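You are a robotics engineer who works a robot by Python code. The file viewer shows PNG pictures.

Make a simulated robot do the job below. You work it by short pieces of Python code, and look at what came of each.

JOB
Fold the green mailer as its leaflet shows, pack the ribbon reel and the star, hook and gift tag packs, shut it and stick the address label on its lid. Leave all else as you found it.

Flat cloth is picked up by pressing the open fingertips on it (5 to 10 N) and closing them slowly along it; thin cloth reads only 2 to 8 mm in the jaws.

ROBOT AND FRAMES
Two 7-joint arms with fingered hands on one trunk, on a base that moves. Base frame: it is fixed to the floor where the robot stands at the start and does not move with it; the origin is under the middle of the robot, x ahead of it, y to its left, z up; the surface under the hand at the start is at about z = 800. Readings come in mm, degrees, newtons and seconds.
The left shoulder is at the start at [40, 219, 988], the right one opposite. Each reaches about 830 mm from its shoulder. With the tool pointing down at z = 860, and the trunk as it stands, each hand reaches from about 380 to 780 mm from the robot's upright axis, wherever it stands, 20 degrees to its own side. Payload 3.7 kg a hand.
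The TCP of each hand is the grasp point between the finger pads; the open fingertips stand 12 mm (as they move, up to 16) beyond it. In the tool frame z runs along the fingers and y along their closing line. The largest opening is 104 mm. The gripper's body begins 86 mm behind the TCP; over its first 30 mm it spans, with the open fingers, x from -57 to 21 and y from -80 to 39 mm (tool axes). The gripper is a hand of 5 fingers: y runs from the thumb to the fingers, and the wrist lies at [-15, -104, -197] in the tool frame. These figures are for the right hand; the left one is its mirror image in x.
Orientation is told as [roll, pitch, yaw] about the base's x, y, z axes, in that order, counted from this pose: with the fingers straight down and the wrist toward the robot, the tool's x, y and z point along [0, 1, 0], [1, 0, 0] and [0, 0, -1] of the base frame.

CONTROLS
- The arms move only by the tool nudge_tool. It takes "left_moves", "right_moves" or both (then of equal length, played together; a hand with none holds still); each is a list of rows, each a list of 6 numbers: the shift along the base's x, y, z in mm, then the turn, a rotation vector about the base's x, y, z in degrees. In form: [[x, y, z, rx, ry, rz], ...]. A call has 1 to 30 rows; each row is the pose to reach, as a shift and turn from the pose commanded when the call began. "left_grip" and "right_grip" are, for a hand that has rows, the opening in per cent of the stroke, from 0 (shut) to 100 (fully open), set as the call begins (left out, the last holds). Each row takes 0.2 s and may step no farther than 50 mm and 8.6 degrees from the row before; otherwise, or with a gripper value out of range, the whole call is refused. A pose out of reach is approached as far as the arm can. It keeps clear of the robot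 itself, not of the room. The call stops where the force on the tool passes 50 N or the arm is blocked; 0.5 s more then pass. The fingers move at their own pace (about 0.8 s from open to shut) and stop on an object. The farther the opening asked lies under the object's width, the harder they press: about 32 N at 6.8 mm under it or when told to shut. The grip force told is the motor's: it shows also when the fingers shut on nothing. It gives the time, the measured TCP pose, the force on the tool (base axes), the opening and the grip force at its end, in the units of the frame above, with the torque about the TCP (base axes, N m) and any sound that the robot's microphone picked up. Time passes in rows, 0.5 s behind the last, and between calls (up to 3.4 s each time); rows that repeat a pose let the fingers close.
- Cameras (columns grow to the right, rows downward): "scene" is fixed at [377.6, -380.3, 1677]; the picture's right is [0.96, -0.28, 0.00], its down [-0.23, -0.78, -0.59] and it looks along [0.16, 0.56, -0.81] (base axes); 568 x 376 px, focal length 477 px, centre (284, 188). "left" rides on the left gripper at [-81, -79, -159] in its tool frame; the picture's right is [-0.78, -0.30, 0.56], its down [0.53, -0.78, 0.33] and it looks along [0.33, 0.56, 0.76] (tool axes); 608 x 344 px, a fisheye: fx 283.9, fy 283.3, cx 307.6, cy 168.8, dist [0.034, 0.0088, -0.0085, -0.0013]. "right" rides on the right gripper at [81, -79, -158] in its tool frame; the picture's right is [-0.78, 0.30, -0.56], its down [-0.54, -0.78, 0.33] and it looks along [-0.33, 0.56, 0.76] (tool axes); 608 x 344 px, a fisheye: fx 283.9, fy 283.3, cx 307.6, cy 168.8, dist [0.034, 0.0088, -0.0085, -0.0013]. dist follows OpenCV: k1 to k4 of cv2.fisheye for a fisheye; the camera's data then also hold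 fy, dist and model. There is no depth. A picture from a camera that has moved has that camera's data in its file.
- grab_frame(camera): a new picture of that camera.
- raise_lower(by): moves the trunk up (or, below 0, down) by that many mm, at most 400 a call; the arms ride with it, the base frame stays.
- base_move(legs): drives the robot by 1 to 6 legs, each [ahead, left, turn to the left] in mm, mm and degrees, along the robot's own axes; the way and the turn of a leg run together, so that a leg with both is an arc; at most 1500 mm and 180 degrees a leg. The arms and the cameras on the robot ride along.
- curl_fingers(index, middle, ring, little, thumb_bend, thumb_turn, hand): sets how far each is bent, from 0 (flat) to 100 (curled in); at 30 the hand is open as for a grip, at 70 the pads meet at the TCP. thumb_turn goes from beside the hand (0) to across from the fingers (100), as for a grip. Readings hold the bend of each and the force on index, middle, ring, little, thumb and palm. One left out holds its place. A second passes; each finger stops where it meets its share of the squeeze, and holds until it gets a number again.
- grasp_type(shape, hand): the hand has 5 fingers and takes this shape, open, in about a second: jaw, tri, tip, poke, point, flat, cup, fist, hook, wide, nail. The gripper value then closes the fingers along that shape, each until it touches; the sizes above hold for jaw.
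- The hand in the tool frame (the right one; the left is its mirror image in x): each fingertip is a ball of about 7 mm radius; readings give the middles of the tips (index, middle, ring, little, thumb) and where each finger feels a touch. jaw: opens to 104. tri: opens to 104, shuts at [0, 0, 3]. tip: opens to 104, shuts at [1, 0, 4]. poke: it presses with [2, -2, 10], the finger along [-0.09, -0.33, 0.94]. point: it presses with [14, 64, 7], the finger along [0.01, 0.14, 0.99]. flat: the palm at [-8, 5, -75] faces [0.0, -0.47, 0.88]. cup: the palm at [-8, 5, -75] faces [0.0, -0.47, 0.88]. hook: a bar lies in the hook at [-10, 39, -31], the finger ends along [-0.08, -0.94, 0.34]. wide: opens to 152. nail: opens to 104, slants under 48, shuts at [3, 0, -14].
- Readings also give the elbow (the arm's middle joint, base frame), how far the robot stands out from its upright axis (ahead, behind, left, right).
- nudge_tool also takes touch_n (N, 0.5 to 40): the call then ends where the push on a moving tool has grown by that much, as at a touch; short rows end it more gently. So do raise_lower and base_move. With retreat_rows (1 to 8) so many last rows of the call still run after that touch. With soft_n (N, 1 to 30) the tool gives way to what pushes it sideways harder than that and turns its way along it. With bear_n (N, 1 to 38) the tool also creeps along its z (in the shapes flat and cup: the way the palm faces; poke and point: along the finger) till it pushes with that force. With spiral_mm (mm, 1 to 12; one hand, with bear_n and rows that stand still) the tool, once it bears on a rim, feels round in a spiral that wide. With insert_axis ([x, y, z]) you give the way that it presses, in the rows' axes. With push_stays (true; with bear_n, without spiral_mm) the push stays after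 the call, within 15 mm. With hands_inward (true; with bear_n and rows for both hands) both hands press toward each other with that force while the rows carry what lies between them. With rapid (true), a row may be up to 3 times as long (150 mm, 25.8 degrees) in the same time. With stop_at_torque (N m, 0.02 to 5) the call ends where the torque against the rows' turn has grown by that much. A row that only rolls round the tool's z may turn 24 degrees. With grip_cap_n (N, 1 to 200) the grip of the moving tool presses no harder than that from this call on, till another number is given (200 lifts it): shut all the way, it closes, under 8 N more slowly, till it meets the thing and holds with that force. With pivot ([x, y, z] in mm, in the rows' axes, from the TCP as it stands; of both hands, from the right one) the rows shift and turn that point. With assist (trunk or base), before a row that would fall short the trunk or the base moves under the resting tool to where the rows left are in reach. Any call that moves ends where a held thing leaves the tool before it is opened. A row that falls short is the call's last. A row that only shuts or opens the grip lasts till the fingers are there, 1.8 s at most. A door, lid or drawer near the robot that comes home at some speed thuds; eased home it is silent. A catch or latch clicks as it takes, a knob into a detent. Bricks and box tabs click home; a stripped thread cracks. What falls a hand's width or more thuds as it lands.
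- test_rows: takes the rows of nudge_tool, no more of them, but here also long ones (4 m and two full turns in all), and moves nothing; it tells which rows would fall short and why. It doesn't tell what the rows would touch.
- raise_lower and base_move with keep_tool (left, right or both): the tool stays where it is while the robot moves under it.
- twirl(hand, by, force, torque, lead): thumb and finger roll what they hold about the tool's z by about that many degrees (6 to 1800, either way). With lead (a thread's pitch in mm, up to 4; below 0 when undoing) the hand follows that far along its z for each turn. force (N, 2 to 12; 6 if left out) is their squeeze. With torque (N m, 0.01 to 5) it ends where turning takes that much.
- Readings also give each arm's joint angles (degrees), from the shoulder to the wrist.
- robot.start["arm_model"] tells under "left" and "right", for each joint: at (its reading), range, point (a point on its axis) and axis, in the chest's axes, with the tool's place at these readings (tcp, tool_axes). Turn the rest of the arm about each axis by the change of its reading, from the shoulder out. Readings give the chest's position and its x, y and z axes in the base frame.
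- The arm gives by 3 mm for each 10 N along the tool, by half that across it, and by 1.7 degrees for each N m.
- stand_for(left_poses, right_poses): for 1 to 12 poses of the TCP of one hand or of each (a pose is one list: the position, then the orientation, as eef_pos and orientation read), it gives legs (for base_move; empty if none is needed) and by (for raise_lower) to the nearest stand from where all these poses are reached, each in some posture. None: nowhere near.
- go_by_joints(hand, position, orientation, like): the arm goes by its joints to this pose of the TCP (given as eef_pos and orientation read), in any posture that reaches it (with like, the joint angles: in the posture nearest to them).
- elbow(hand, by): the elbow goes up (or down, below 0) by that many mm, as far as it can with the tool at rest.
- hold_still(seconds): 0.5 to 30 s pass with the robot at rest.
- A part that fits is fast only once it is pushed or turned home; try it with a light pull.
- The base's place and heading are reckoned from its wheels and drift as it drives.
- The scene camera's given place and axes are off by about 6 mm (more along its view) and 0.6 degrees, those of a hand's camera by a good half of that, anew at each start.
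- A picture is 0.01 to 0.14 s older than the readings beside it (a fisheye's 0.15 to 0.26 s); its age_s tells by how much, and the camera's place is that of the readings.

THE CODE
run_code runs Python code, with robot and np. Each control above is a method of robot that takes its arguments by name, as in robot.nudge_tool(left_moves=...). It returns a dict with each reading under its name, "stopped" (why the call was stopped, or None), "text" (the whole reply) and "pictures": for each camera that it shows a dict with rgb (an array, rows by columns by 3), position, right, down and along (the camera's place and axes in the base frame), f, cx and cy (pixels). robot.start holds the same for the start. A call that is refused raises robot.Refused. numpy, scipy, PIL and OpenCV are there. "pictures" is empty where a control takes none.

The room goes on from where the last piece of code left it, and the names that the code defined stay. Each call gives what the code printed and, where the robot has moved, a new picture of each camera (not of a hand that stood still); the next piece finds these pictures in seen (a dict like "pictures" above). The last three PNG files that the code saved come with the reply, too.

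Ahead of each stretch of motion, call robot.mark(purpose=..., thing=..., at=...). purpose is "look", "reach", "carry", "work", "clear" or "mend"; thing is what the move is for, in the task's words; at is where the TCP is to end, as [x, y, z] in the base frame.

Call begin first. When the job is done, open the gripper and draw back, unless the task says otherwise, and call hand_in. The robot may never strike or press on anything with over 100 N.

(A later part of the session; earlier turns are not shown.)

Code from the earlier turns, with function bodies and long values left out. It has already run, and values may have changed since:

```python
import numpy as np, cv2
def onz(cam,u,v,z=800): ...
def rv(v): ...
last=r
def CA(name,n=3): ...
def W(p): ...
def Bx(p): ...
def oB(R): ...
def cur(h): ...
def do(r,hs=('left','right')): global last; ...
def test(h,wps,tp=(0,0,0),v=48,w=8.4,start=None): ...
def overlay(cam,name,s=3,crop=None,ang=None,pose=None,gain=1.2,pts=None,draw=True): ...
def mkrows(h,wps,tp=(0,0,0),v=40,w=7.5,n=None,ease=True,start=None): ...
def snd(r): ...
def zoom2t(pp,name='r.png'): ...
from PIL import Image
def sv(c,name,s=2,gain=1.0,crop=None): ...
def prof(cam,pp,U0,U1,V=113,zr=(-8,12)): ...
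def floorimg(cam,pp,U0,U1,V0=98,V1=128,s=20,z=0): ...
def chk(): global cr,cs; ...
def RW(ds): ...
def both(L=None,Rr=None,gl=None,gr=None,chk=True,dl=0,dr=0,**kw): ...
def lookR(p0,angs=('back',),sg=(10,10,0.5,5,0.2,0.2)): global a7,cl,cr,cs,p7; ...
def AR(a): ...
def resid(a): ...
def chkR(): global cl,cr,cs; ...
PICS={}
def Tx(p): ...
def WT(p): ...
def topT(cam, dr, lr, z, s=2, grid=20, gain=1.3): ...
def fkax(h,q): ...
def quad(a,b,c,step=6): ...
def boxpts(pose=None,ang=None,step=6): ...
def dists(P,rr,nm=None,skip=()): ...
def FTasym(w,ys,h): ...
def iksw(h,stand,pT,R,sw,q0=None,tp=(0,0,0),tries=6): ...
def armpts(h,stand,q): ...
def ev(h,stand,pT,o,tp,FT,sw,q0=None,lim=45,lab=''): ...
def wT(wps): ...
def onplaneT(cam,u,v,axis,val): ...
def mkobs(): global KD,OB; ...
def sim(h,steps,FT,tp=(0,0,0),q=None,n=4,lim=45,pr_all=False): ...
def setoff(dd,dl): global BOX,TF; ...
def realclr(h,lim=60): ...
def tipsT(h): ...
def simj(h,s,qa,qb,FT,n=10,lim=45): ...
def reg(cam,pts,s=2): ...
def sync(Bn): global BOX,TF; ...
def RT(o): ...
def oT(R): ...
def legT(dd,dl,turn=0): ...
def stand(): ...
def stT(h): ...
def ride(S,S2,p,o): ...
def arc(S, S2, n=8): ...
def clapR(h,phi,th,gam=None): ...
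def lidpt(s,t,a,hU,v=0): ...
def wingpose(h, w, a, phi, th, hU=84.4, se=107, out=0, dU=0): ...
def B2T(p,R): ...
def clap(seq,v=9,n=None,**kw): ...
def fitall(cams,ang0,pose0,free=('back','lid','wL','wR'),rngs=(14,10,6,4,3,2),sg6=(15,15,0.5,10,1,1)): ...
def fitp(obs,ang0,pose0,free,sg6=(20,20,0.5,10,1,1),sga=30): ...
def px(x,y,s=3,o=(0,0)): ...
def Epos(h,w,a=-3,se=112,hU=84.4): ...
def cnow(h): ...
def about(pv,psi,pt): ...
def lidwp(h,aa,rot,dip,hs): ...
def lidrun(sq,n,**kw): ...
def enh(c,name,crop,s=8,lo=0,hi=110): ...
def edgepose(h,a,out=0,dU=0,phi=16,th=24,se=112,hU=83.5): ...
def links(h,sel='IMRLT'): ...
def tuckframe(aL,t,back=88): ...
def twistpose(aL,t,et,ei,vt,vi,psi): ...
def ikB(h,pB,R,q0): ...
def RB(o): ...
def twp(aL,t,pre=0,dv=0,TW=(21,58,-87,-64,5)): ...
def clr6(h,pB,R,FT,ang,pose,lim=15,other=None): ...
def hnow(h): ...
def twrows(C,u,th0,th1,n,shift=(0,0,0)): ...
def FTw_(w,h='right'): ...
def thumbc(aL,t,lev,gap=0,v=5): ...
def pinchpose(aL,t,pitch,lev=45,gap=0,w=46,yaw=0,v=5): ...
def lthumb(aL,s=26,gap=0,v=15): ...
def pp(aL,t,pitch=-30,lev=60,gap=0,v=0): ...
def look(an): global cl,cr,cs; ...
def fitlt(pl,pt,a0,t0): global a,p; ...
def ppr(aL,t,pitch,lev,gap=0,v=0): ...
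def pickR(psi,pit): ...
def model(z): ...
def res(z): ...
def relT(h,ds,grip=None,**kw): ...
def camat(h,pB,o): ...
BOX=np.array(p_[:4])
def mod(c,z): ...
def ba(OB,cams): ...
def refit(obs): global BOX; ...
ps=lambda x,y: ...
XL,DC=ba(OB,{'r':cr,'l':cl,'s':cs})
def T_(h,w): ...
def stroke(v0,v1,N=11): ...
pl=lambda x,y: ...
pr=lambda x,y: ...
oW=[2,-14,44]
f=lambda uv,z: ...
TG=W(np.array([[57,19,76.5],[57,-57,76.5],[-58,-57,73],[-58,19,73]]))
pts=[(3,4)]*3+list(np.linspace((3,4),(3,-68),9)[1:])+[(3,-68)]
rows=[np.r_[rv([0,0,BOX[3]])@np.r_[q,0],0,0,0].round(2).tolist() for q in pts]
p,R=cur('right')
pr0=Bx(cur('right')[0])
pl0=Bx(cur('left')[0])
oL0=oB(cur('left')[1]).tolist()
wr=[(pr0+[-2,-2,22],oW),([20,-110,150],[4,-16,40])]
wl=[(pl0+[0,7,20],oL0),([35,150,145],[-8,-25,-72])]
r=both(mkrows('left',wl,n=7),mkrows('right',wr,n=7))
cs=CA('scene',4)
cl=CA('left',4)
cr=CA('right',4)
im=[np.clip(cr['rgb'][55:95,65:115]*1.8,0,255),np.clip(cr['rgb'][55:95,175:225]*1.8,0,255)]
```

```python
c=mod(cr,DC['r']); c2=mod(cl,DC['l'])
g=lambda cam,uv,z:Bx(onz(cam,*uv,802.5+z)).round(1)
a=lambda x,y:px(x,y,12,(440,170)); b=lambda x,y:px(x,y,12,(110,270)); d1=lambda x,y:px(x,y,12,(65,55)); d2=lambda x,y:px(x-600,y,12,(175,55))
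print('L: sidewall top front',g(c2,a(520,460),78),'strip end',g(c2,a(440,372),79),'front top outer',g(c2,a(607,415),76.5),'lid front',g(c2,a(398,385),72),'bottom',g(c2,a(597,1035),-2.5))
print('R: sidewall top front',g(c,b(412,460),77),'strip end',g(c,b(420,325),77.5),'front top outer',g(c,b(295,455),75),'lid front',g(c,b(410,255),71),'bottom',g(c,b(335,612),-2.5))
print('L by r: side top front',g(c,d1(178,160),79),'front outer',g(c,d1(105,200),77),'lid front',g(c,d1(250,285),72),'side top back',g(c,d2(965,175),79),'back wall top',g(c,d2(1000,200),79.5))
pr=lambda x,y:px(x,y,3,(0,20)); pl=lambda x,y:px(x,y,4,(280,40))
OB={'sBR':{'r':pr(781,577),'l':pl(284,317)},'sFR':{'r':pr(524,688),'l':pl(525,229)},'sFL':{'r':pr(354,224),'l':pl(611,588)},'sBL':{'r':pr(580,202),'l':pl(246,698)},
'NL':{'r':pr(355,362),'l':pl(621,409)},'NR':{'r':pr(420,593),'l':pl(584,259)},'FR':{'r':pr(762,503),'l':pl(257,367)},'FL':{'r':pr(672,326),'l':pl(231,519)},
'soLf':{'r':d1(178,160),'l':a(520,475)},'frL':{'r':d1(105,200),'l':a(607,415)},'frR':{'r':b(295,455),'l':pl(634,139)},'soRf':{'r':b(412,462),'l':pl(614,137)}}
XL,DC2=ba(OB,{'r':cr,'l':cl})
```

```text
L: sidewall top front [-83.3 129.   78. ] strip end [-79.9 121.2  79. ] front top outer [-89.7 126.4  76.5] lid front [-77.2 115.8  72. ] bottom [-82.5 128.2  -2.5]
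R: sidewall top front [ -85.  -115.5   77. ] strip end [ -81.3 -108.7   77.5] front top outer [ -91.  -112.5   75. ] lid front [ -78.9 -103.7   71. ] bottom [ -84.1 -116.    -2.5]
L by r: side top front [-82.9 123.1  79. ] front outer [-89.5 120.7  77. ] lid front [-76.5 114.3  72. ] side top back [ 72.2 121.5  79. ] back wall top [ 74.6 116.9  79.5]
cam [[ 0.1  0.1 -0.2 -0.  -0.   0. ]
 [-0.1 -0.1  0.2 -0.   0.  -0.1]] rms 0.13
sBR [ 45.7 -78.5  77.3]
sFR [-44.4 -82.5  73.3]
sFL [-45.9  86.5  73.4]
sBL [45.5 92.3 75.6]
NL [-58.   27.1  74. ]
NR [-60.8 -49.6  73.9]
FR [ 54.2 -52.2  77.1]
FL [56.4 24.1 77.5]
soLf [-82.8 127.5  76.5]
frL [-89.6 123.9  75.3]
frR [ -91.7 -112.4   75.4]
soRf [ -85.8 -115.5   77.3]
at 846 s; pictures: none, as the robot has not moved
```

```python
wl=wT([((110,270,240),(-5,-25,-45))]); wr=wT([((70,-260,240),(3,-20,40))])
test('left',wl); test('right',wr)
robot.mark(purpose='clear',thing='green mailer',at=W(wr[-1][0]).round().tolist())
r=both(mkrows('left',wl,n=8),mkrows('right',wr,n=8),gl=100,gr=100); snd(r)
r=do(robot.hold_still(seconds=2),('left','right')) if False else r
cs=CA('scene',4); cl=CA('left',4); cr=CA('right',4)
sv(cs,'s.png',2,1.1); sv(cl,'l.png',2,1.2); sv(cr,'r.png',2,1.1)
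print(type(PICS),list(PICS)[:20] if hasattr(PICS,'__iter__') else '')
```

```text
every row is in reach
left fingertips at the last pose, as now bent (base frame): [[266.0, 697.0, 1042.0], [273.0, 713.0, 1041.0], [244.0, 747.0, 1087.0], [245.0, 760.0, 1091.0], [253.0, 711.0, 1034.0]]
every row is in reach
right fingertips at the last pose, as now bent (base frame): [[444.0, 223.0, 1041.0], [459.0, 216.0, 1040.0], [475.0, 208.0, 1043.0], [488.0, 200.0, 1054.0], [441.0, 202.0, 1034.0]]
t 849.1 stopped: None | chest z 1200.1 base [-48.3, 246.0, 4.1]
  left tcpB [ 50.9 268.3 238.7] oB [ -5.2 -24.9 -63. ] FB [-0.6  0.2  0. ] w 95.9 ff [0.0, 0.0, 0.0, 0.0, 0.0, 0.0] q [ -2 137 -58 116  61  51  40] elb [-164.  453.  616.]
  right tcpB [-148.4 -222.5  238.6] oB [  3.1 -20.   21.8] FB [-0.2 -0.9  0.4] w 151.9 ff [0.0, 0.0, 0.0, 0.1, 0.0, 0.0] q [ 83  53 -83 109  97 -36  -9] elb [-581. -377.  375.]
  >> left joints allow a turn about the tool's z of [360.0, -60.0]
  >> right joints allow a turn about the tool's z of [160.0, -170.0]
SOUND: [] []
<class 'dict'> ['l1', 'r1', 's1', 'l2', 's2', 'l3', 'l4', 'l5', 'l6', 'l7', 'l8', 'l9', 'r2', 'r3', 'r4', 'r5', 'r6', 'r7', 'r8', 'r9']
at 851 s; pictures: scene, right, left, s.png, l.png, r.png
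```

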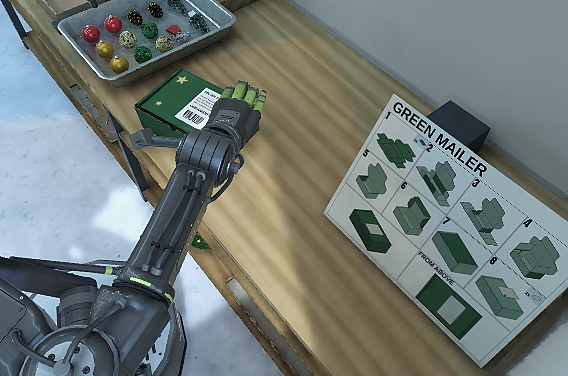

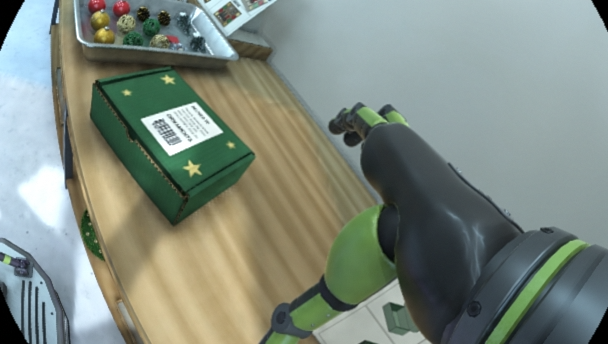

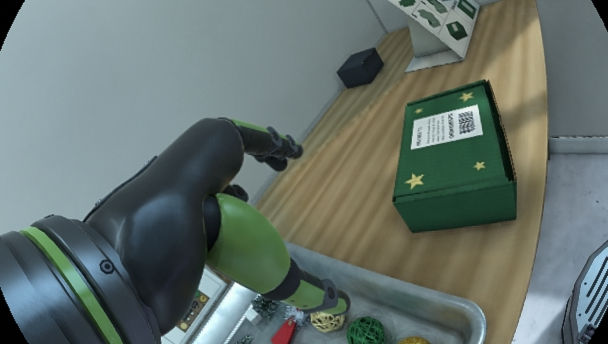

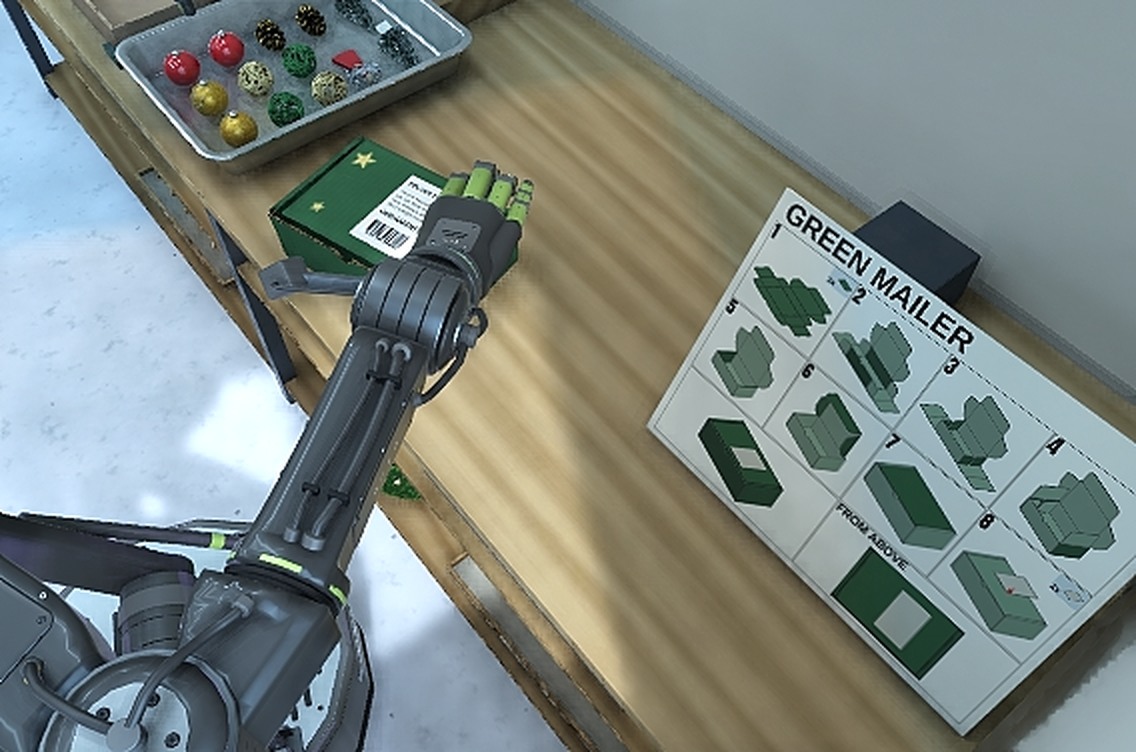

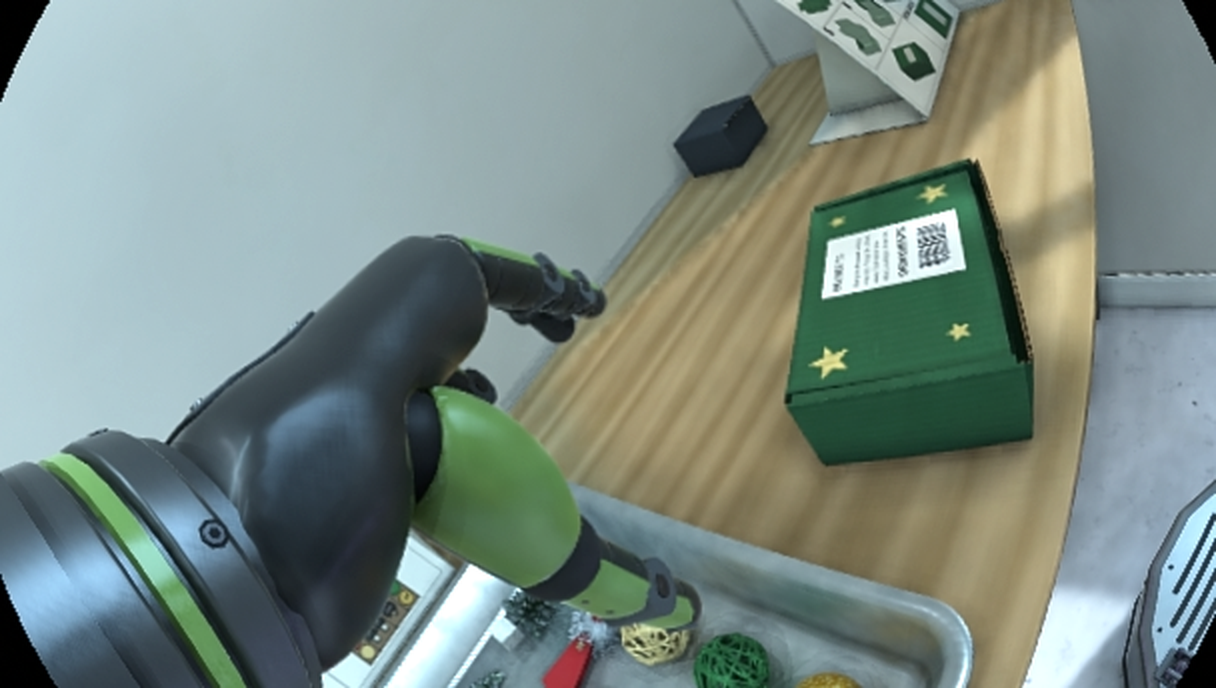

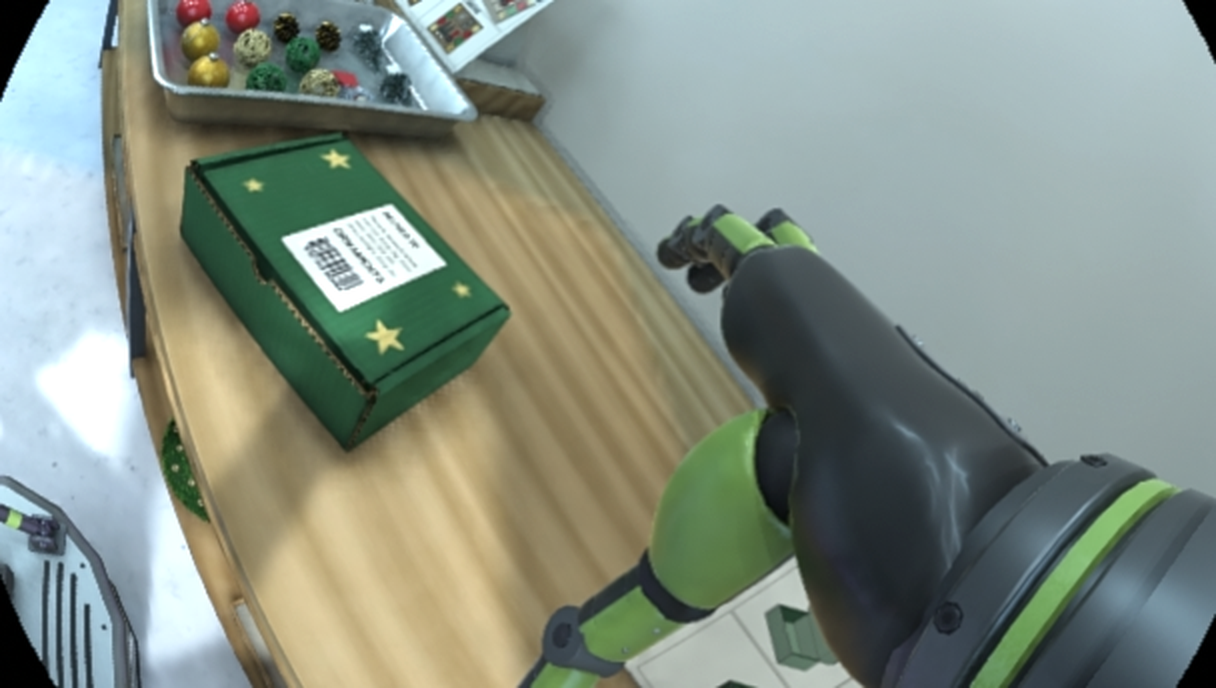

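```python
s0=robot.start['pictures']['scene']['rgb'].astype(float); s1=cs['rgb'].astype(float)
Image.fromarray(np.vstack([s0,s1]).clip(0,255).astype(np.uint8)).resize((1136,1504),Image.LANCZOS).save('cmp.png')
Image.fromarray((0.5*s0+0.5*s1).clip(0,255).astype(np.uint8)).resize((1136,752),Image.LANCZOS).save('blend.png')
```

```text
at 851 s; pictures: cmp.png, blend.png
```

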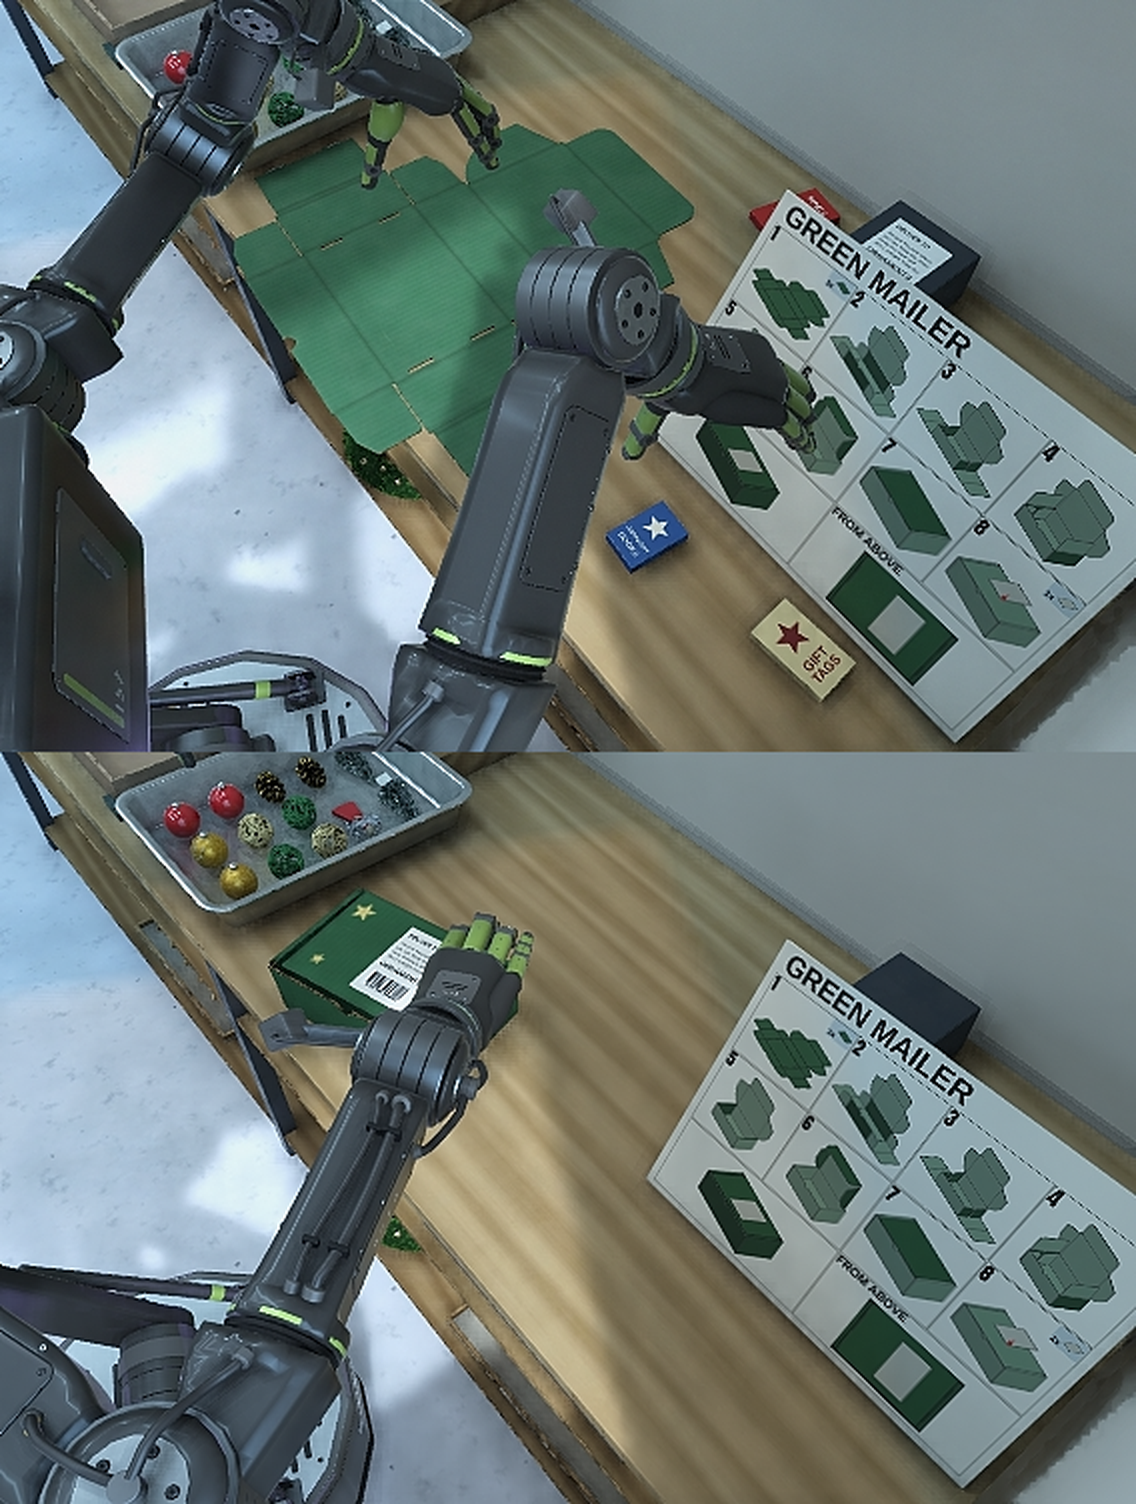

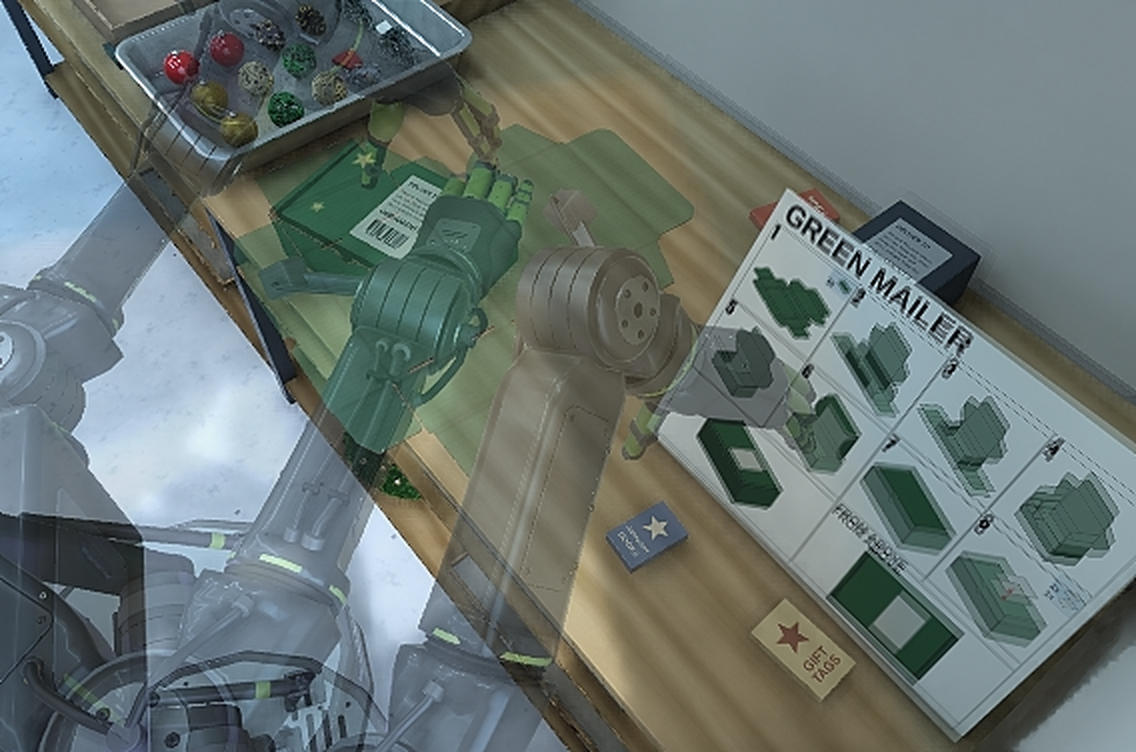

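Request:
hand_in()

```text
Handed in.
```

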